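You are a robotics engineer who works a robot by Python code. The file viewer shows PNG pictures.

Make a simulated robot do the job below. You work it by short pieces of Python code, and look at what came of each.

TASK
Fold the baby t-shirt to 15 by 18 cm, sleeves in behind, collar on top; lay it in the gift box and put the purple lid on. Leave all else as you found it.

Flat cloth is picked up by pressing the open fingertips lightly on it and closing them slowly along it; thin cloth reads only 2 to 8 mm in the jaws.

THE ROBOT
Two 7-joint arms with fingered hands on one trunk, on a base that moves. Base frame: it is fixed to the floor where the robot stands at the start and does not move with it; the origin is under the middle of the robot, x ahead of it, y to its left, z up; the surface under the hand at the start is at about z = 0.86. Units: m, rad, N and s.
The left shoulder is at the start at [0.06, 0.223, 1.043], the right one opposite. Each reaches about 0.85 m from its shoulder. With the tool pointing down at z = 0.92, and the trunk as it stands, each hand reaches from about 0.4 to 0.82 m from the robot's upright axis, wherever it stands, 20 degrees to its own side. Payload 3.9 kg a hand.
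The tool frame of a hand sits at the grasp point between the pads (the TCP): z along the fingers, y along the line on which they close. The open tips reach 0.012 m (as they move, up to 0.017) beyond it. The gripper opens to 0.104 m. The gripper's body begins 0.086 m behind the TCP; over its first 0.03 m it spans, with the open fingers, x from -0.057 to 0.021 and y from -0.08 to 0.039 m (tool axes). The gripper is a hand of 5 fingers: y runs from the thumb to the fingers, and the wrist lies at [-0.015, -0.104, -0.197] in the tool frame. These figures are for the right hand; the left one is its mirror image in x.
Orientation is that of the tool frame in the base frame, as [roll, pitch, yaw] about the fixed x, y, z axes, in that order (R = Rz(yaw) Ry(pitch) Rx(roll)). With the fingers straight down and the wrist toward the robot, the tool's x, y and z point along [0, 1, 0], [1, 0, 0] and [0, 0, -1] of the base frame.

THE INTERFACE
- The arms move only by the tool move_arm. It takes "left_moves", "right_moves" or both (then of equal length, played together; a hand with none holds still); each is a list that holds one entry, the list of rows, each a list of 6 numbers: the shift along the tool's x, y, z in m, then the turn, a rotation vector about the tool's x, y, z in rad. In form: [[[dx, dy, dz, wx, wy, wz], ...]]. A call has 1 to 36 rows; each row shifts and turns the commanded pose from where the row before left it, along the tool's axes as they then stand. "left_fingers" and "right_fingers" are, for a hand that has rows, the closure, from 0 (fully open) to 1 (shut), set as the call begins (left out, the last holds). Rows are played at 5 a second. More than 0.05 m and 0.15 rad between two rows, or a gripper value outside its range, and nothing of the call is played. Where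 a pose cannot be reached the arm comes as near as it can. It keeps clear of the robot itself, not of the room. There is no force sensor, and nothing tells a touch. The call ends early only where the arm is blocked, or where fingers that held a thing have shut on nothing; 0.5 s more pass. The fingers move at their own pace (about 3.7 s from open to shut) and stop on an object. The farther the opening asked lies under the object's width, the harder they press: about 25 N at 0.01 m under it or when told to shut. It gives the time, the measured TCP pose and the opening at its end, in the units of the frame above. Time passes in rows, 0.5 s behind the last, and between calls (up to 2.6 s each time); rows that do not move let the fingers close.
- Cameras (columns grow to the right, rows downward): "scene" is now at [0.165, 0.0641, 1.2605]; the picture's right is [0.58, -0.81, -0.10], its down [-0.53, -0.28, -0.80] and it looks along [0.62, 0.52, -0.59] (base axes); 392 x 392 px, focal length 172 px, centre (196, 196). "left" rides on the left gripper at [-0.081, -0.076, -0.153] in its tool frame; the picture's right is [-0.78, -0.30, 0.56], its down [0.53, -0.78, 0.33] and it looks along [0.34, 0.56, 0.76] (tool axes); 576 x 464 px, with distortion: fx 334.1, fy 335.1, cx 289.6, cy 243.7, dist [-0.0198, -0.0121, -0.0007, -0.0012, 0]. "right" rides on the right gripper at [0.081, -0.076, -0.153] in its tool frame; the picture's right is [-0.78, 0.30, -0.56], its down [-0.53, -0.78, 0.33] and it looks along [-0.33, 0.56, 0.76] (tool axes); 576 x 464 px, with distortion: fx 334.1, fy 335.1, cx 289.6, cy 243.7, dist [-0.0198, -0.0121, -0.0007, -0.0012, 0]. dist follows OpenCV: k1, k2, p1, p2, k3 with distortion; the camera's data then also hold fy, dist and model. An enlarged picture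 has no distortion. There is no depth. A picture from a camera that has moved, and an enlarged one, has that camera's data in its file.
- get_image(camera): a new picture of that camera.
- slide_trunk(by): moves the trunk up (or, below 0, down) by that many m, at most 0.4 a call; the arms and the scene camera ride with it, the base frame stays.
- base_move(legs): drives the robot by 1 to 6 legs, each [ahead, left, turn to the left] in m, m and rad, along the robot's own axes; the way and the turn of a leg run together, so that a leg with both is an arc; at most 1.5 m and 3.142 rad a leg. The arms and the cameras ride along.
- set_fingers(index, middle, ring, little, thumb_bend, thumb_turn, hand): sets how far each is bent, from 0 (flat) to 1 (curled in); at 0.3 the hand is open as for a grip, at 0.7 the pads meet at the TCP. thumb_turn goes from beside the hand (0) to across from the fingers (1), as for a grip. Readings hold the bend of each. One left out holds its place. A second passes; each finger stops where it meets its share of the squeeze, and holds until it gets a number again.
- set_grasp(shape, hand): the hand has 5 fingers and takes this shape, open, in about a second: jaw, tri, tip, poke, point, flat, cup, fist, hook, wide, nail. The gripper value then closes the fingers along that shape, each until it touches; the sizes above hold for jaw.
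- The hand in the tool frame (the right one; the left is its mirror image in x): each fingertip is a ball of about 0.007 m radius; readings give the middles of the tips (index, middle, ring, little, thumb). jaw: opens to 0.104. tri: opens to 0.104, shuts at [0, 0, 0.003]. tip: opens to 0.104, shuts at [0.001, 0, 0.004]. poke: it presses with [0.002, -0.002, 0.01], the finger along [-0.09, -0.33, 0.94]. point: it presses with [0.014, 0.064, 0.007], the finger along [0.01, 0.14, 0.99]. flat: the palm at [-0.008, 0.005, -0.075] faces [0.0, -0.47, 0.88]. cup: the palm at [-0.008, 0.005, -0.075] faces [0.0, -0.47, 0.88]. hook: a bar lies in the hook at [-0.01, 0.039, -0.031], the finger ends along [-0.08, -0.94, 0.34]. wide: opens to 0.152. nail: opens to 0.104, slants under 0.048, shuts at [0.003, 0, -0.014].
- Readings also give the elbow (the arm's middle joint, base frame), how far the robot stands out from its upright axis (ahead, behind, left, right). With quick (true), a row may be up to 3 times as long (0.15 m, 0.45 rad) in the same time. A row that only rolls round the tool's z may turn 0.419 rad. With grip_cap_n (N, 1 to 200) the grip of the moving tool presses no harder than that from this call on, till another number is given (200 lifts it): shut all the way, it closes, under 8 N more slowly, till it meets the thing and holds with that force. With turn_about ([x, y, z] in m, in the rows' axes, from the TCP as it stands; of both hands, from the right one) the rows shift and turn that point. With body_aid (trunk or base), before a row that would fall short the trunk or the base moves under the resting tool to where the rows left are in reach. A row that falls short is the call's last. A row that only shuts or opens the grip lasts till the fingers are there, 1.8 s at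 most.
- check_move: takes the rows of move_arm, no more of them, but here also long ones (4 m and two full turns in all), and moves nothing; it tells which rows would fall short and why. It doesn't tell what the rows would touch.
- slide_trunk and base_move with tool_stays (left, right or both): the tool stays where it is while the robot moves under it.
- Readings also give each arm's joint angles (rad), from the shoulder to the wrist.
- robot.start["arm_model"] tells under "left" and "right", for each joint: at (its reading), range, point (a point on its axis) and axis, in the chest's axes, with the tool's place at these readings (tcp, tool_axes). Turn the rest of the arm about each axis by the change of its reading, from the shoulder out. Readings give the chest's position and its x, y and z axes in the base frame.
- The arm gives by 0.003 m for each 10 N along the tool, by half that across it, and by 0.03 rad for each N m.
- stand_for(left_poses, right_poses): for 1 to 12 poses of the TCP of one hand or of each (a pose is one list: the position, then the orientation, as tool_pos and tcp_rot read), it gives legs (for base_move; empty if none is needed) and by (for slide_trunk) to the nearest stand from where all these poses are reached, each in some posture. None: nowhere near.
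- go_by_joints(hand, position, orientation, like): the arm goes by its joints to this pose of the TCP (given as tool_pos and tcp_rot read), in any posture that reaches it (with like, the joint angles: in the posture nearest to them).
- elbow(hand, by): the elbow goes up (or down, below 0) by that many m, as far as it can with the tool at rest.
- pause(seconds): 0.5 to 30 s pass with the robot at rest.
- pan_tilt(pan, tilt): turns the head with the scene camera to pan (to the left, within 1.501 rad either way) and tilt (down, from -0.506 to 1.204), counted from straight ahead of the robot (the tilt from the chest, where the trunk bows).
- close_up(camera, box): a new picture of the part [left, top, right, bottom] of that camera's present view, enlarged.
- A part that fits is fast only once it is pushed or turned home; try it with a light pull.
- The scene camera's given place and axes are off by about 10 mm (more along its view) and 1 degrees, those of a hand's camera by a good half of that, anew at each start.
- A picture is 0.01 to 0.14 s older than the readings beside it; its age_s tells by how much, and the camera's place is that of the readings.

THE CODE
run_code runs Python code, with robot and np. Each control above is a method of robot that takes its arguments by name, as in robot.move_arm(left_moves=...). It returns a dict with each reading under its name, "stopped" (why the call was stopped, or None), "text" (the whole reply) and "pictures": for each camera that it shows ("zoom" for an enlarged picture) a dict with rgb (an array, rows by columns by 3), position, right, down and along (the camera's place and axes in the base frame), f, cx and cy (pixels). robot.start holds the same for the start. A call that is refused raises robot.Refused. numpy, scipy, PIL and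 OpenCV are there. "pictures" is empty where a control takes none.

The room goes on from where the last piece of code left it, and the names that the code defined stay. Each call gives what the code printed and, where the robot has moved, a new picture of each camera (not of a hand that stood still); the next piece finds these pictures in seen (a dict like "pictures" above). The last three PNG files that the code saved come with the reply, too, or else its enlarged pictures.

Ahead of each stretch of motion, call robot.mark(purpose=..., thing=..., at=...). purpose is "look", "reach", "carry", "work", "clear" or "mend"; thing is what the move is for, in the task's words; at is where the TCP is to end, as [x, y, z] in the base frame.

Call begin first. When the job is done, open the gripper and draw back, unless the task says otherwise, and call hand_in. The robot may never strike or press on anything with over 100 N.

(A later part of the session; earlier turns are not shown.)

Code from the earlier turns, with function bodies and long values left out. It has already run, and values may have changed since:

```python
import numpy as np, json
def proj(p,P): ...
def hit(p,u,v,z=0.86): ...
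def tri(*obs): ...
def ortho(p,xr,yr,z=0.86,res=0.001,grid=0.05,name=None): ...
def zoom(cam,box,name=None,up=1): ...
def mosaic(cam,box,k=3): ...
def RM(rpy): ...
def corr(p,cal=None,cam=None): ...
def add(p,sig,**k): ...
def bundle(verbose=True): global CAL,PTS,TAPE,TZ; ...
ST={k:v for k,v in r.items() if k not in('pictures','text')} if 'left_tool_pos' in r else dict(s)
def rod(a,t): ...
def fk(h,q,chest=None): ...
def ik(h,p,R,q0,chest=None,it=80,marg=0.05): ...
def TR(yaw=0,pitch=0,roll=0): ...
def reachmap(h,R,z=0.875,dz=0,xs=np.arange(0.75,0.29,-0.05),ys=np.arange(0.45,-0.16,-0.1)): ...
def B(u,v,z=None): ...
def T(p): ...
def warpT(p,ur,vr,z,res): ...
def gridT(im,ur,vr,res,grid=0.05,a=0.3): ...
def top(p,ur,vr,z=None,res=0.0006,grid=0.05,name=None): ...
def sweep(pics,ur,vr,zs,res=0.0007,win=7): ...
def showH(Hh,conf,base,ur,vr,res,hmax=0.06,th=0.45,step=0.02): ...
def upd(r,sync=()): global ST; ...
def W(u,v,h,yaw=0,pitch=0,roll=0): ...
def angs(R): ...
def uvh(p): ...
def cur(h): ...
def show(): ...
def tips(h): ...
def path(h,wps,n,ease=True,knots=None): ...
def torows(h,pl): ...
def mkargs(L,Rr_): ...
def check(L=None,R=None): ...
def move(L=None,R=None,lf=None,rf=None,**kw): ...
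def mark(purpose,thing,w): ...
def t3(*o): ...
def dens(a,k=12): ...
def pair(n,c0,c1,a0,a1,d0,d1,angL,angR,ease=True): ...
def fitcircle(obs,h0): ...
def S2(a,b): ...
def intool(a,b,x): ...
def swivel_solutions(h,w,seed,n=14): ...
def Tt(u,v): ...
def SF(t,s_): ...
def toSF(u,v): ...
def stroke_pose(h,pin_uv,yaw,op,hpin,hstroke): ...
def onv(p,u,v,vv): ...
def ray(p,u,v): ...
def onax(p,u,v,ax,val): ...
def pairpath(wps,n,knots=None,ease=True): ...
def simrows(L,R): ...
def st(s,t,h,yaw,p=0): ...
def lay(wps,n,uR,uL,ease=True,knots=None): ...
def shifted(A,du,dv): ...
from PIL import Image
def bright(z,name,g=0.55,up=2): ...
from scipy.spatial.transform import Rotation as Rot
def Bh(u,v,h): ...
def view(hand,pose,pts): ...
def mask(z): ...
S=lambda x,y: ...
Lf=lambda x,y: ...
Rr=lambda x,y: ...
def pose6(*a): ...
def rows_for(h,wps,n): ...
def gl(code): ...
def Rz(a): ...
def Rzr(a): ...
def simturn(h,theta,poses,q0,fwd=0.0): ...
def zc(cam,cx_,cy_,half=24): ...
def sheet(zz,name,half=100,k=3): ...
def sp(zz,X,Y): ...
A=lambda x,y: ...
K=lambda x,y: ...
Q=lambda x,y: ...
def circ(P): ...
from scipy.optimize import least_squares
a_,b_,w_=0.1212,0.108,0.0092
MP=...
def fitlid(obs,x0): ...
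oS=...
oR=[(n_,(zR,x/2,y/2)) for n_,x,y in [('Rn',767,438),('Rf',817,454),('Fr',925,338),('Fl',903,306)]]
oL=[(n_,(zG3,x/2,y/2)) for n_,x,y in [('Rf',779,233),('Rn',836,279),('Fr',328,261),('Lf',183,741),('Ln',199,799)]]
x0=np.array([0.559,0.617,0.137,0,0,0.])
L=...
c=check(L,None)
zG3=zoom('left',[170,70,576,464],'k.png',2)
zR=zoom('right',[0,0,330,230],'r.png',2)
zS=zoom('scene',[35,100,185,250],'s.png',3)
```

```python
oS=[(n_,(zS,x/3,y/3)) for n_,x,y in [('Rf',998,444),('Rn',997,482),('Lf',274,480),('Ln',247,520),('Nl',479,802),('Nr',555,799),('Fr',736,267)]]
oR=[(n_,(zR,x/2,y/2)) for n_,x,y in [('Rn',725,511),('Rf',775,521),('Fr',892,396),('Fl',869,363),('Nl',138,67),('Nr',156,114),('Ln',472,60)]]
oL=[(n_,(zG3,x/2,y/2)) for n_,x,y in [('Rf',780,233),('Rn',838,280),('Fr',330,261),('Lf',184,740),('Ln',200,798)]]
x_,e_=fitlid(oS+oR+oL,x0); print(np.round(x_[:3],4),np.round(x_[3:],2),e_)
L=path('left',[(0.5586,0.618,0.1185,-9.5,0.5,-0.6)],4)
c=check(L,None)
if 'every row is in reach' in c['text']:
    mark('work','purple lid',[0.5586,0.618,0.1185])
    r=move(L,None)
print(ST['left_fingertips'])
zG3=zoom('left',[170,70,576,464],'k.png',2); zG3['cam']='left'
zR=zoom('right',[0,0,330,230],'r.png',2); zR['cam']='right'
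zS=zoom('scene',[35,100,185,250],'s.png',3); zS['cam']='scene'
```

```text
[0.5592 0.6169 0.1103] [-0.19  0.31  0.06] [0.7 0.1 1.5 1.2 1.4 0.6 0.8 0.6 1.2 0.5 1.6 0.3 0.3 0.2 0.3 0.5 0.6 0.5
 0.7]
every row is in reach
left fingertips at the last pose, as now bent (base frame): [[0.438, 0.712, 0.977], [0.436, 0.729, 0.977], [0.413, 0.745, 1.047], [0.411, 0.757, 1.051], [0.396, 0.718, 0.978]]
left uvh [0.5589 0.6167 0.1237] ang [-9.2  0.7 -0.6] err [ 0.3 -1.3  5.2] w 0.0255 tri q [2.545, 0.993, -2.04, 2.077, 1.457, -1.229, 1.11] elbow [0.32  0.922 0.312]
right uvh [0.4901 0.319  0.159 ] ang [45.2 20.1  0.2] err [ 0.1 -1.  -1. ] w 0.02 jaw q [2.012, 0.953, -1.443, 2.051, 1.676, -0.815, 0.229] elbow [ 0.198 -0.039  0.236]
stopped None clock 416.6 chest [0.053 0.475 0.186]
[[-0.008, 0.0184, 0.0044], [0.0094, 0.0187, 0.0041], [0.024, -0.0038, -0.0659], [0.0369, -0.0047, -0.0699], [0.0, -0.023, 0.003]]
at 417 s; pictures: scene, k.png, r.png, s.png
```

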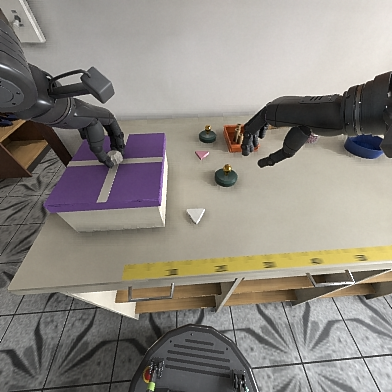

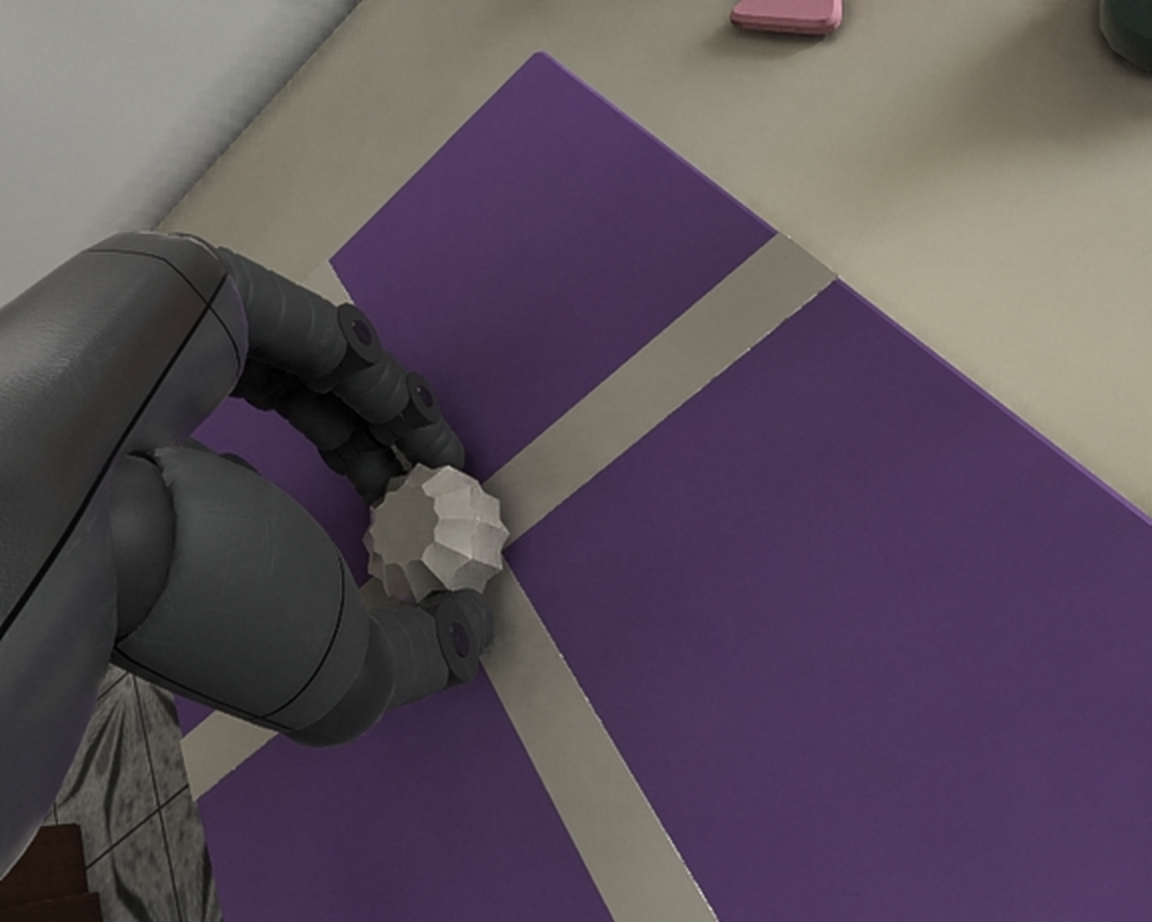

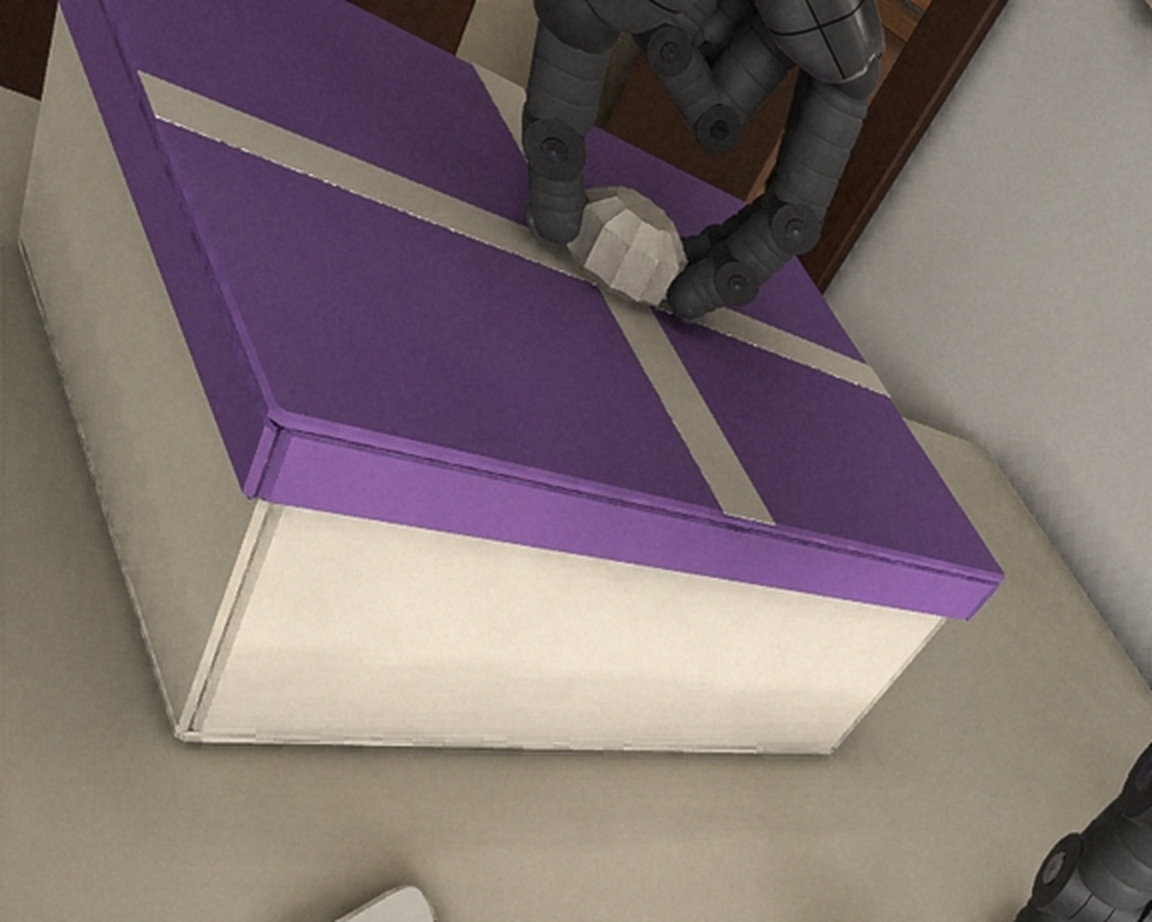

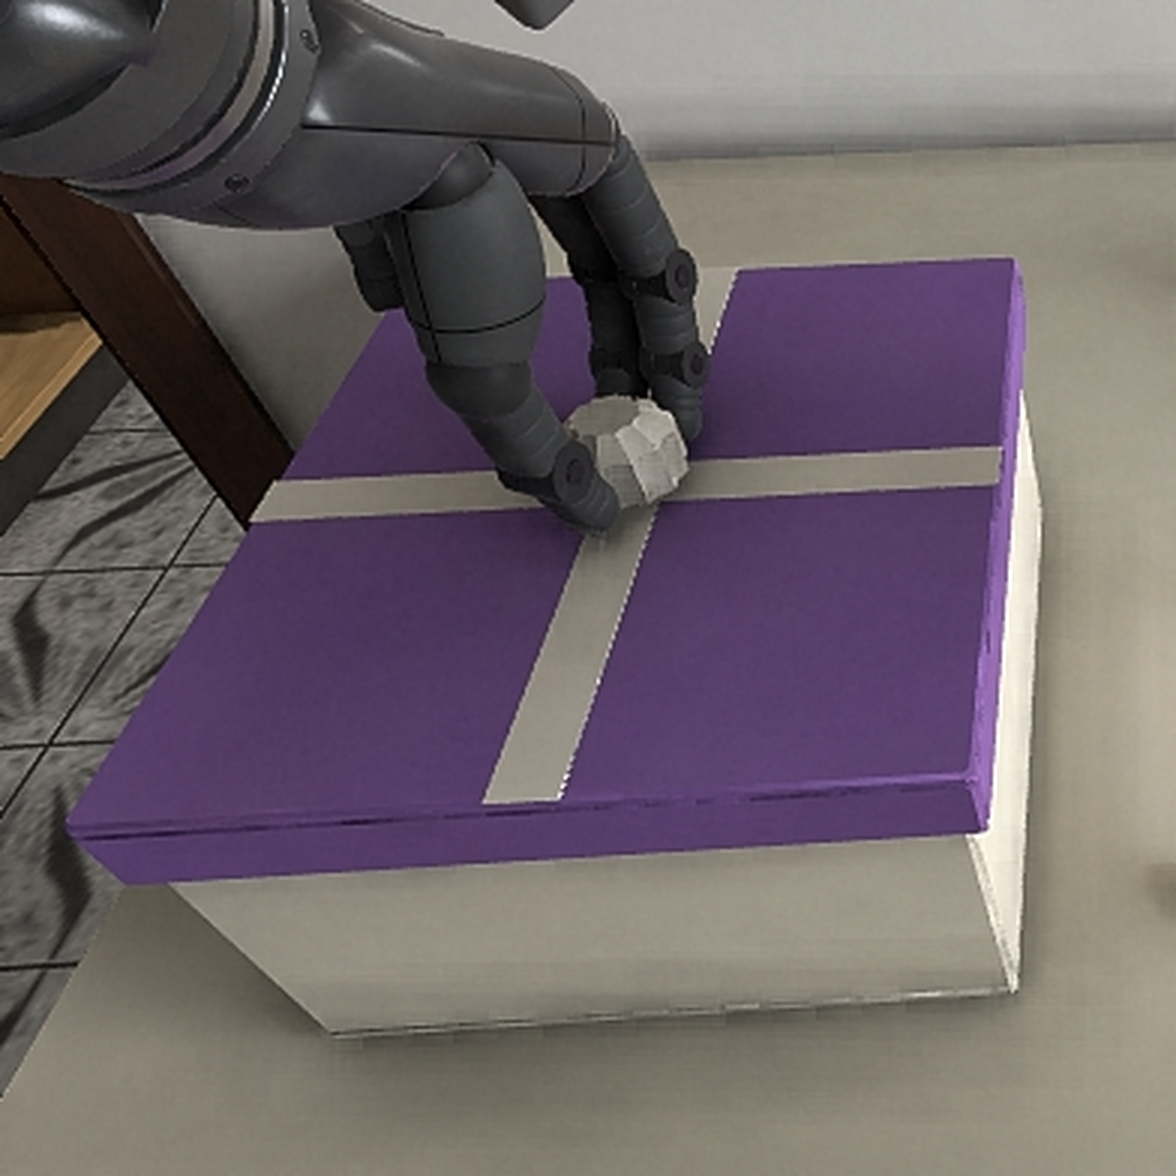

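```python
mark('clear','purple lid',[0.47,0.70,0.25])
L=path('left',[(0.5586,0.6175,0.1243,-9.4,0.5,-0.6)],2)
r=move(L,None)
L0=np.array([cur('left')]*3)
L=path('left',[(0.5586,0.6175,0.15,-9.4,0.5,-0.6),(0.55,0.635,0.20,-8,8,0),(0.50,0.70,0.25,-5,22,0)],11)
L=np.vstack([L0,L])
c=check(L,None)
if 'every row is in reach' in c['text']:
    r=move(L,None,lf=0.2)
zG3=zoom('left',[170,70,576,464],'k.png',2); zG3['cam']='left'
zR=zoom('right',[0,0,330,230],'r.png',2); zR['cam']='right'
zS=zoom('scene',[35,100,185,250],'s.png',3); zS['cam']='scene'
```

```text
left uvh [0.5582 0.6167 0.1251] ang [-9.2  0.4 -0.6] err [-0.4 -0.8  0.8] w 0.0256 tri q [2.548, 0.993, -2.035, 2.075, 1.468, -1.237, 1.107] elbow [0.32  0.922 0.312]
right uvh [0.4903 0.3192 0.159 ] ang [45.1 20.1  0.1] err [ 0.3 -0.8 -1. ] w 0.02 jaw q [2.014, 0.953, -1.443, 2.053, 1.676, -0.817, 0.229] elbow [ 0.198 -0.039  0.236]
stopped None clock 417.5 chest [0.054 0.475 0.186]
every row is in reach
left fingertips at the last pose, as now bent (base frame): [[0.364, 0.782, 1.116], [0.36, 0.798, 1.116], [0.313, 0.808, 1.173], [0.309, 0.82, 1.176], [0.324, 0.785, 1.101]]
left uvh [0.5001 0.6988 0.2501] ang [-4.8 22.1 -0.2] err [ 0.1 -1.2  0.1] w 0.0859 tri q [2.62, 1.333, -1.595, 2.302, 1.377, -1.532, 1.031] elbow [0.249 0.985 0.255]
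right uvh [0.4905 0.3195 0.1589] ang [45.2 20.1  0.2] err [ 0.5 -0.5 -1.1] w 0.02 jaw q [2.007, 0.953, -1.447, 2.051, 1.672, -0.812, 0.227] elbow [ 0.198 -0.039  0.237]
stopped None clock 422.2 chest [0.053 0.476 0.188]
at 422 s; pictures: scene, left, k.png, r.png, s.png
```

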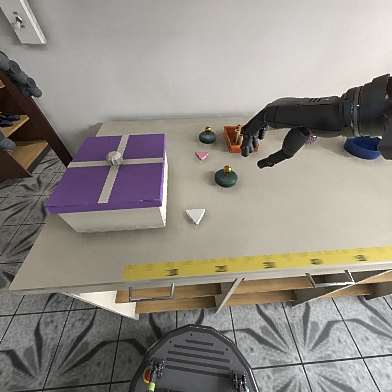

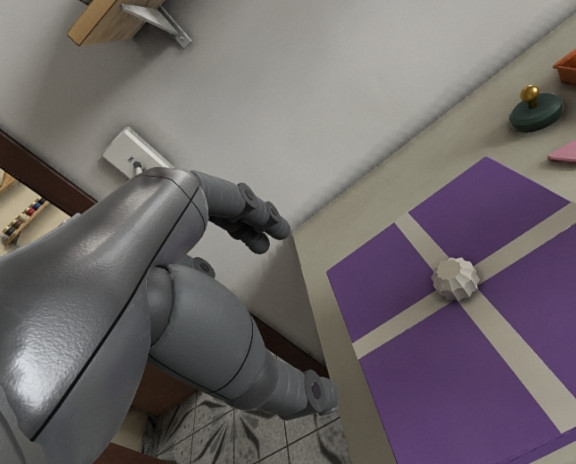

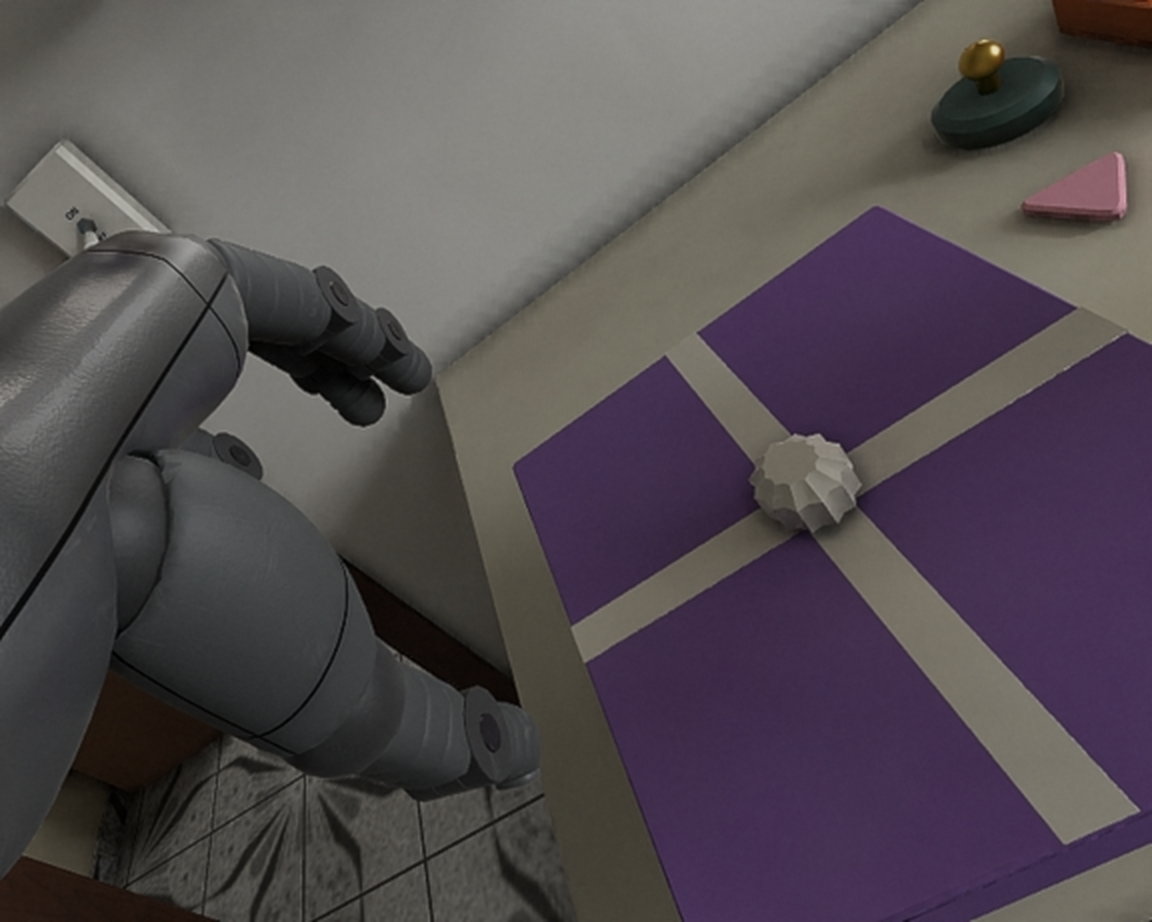

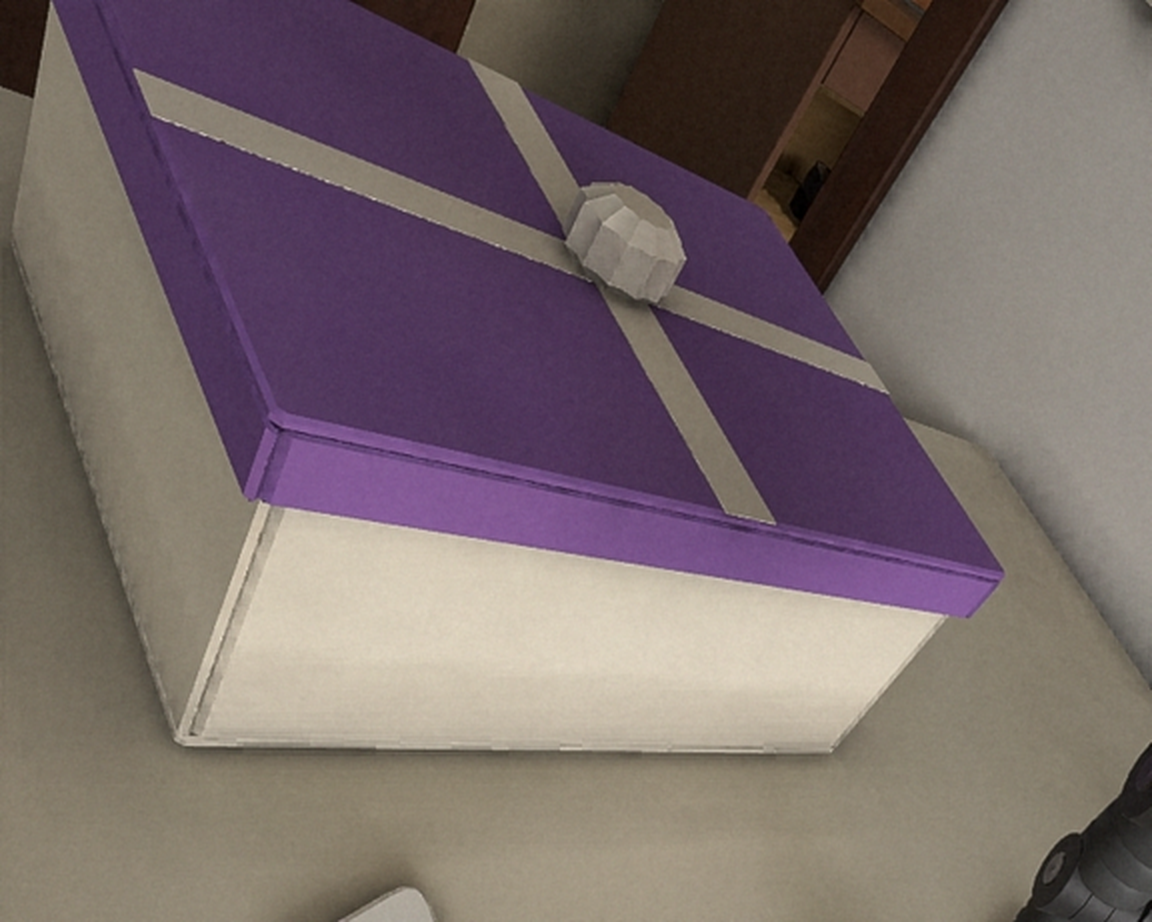

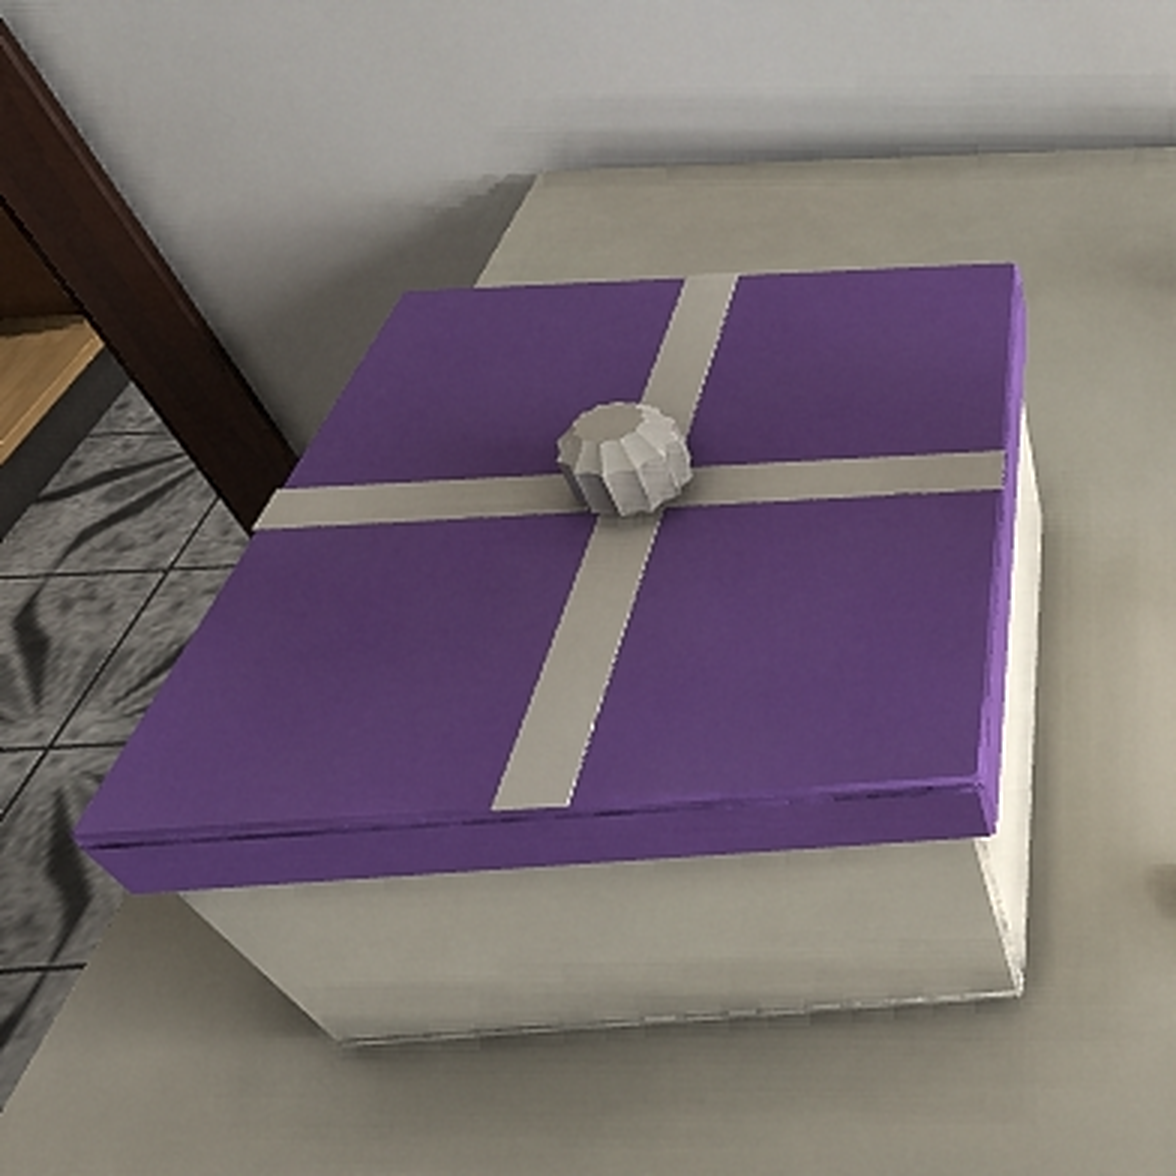

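```python
oS=[(n_,(zS,x/3,y/3)) for n_,x,y in [('Rf',1003,451),('Rn',1003,488),('Lf',279,491),('Ln',253,530),('Nl',492,809),('Nr',569,805),('Fr',738,274),('Fl',686,277)]]
oR=[(n_,(zR,x/2,y/2)) for n_,x,y in [('Rn',726,513),('Rf',775,523),('Fr',890,394),('Fl',867,361),('Nl',133,68),('Nr',152,116),('Ln',467,58),('Lf',517,81)]]
oL=[(n_,(zG3,x/2,y/2)) for n_,x,y in [('Rf',1077,308),('Rn',1127,333),('Fr',698,333),('Fl',665,356),('Lf',571,626),('Ln',585,662),('Nl',1066,845),('Nr',1140,811)]]
x_,e_=fitlid(oS+oR+oL,x0); print(np.round(x_[:3],4),np.round(x_[3:],2),e_)
print('box bottom',np.round(onax(zS,1022/3,995/3,2,0.0005),4),np.round(onax(zS,338/3,1046/3,2,0.0005),4))
p0=dict(robot.start['pictures']['scene']); p0['cam']='scene'
pn=robot.get_image(camera='scene')['pictures']['scene']; pn['cam']='scene'
t0=top(p0,(0.3,1.0),(-0.4,0.82),z=TZ+0.01,res=0.0013,grid=0.1)
t1=top(pn,(0.3,1.0),(-0.4,0.82),z=TZ+0.01,res=0.0013,grid=0.1)
Image.fromarray(np.vstack([t0,t1])).save('cmp.png')
```

```text
[0.5575 0.6158 0.1106] [-0.06  0.38  0.57] [1.1 0.5 0.9 0.8 1.3 0.8 0.7 0.5 0.5 1.1 0.7 1.6 0.6 0.5 0.3 0.7 0.6 0.6
 1.9 1.  1.  1.1 0.4 0.4]
box bottom [4.432e-01 5.131e-01 5.000e-04] [4.408e-01 7.170e-01 5.000e-04]
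at 422 s; pictures: cmp.png
```

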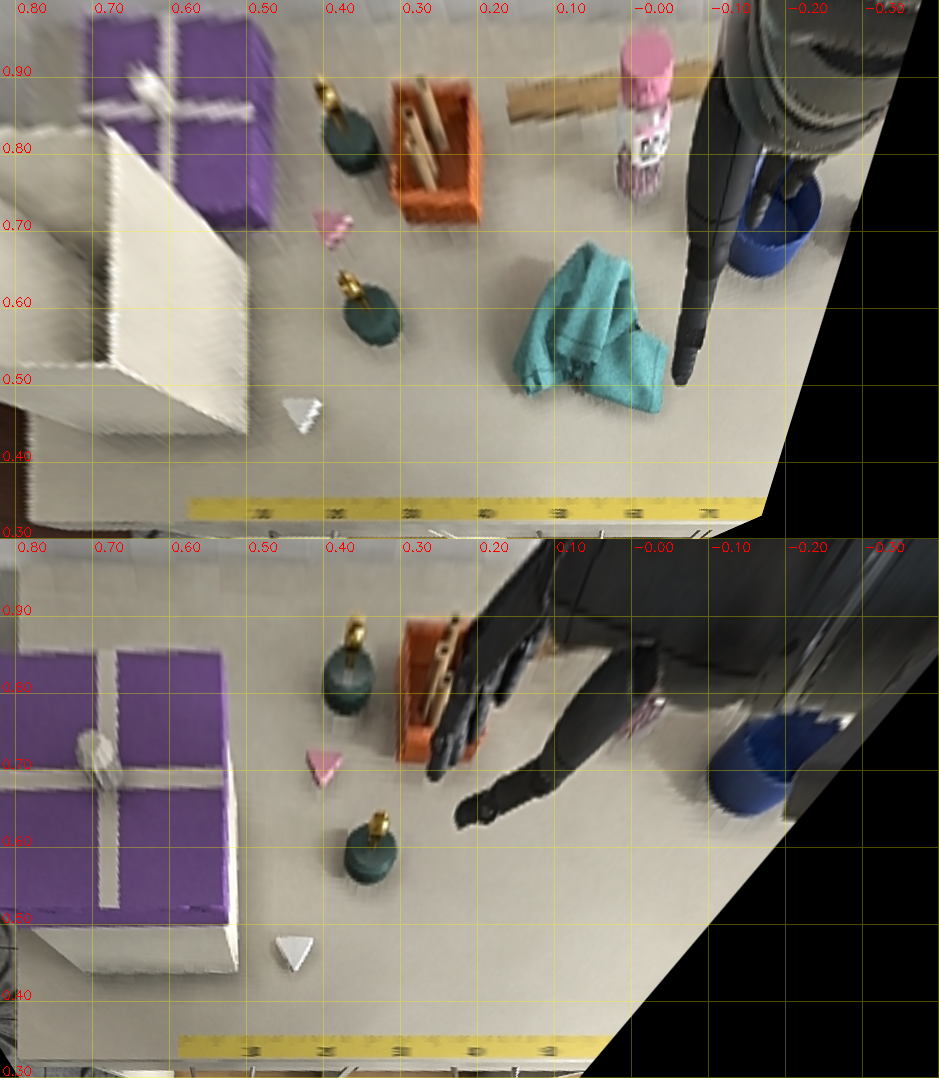

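```python
R=path('right',[(0.46,0.25,0.22,30,22,0)],10)
c=check(None,R)
if 'every row is in reach' in c['text']:
    mark('clear','gift box',[0.46,0.25,0.22])
    r=move(None,R,rf=0.15)
pn=robot.get_image(camera='scene')['pictures']['scene']
Image.fromarray(pn['rgb']).resize((1000,1000),Image.LANCZOS).save('s.png')
```

```text
every row is in reach
right fingertips at the last pose, as now bent (base frame): [[0.408, 0.355, 1.085], [0.419, 0.342, 1.084], [0.429, 0.33, 1.088], [0.438, 0.316, 1.1], [0.387, 0.328, 1.072]]
left uvh [0.4996 0.6987 0.2503] ang [-4.8 22.  -0.2] err [-0.4 -1.3  0.3] w 0.0859 tri q [2.62, 1.333, -1.595, 2.3, 1.377, -1.532, 1.031] elbow [0.249 0.985 0.255]
right uvh [0.4598 0.2492 0.2189] ang [30.2 22.   0.2] err [-0.2 -0.8 -1.1] w 0.0894 jaw q [2.147, 1.138, -1.367, 2.135, 1.637, -0.986, 0.445] elbow [ 0.136 -0.062  0.246]
stopped None clock 424.6 chest [0.052 0.476 0.188]
at 425 s; pictures: scene, right, s.png
```

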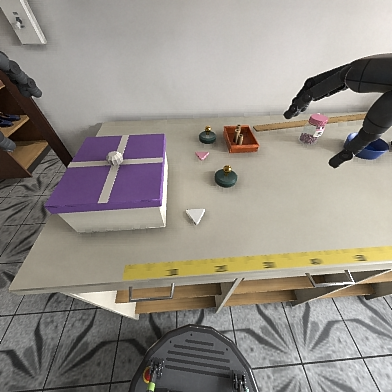

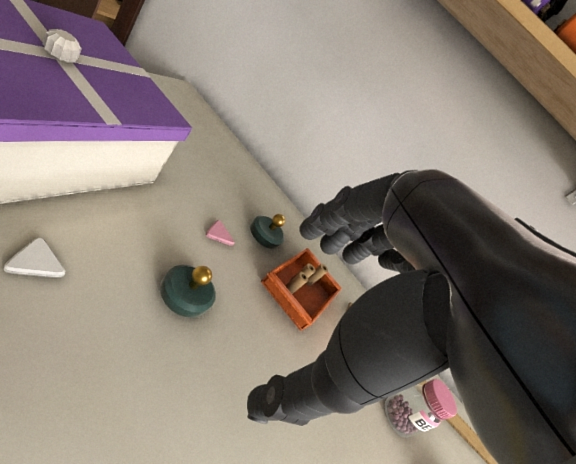

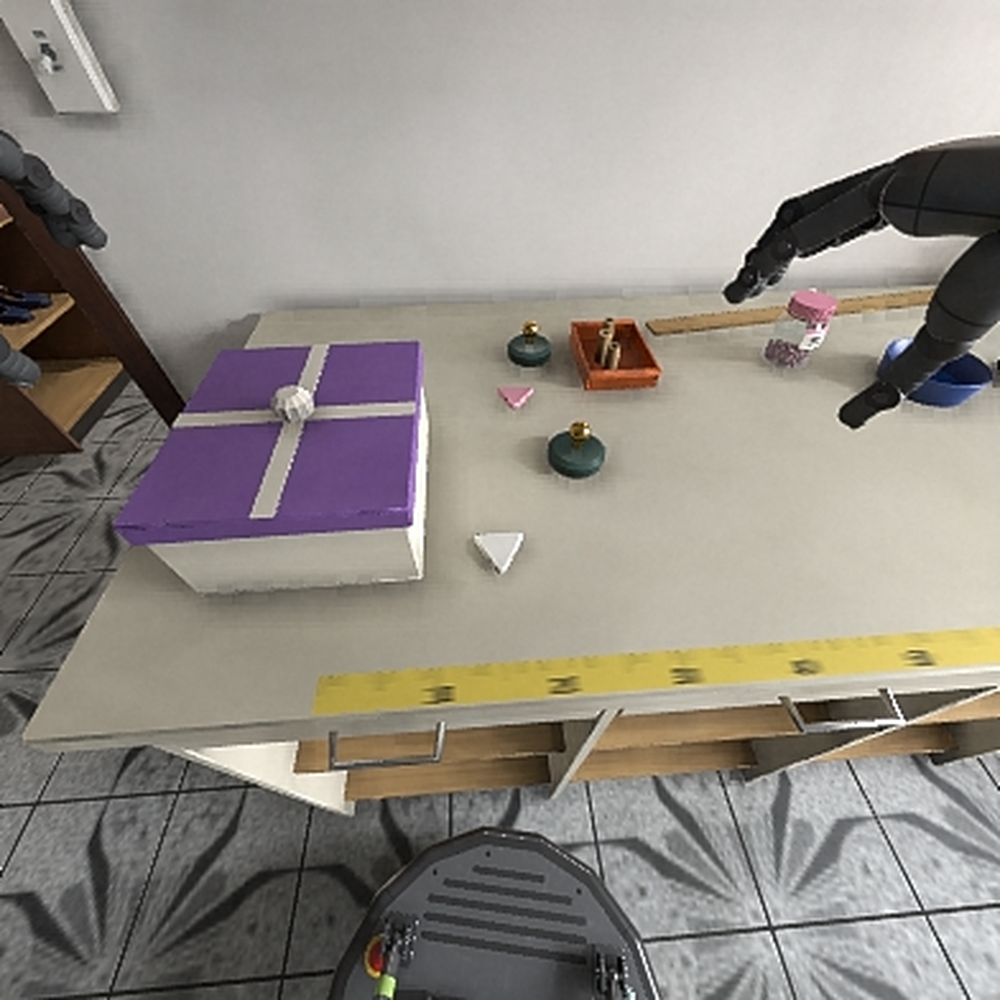

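Request:
hand_in()

```text
Handed in.
```

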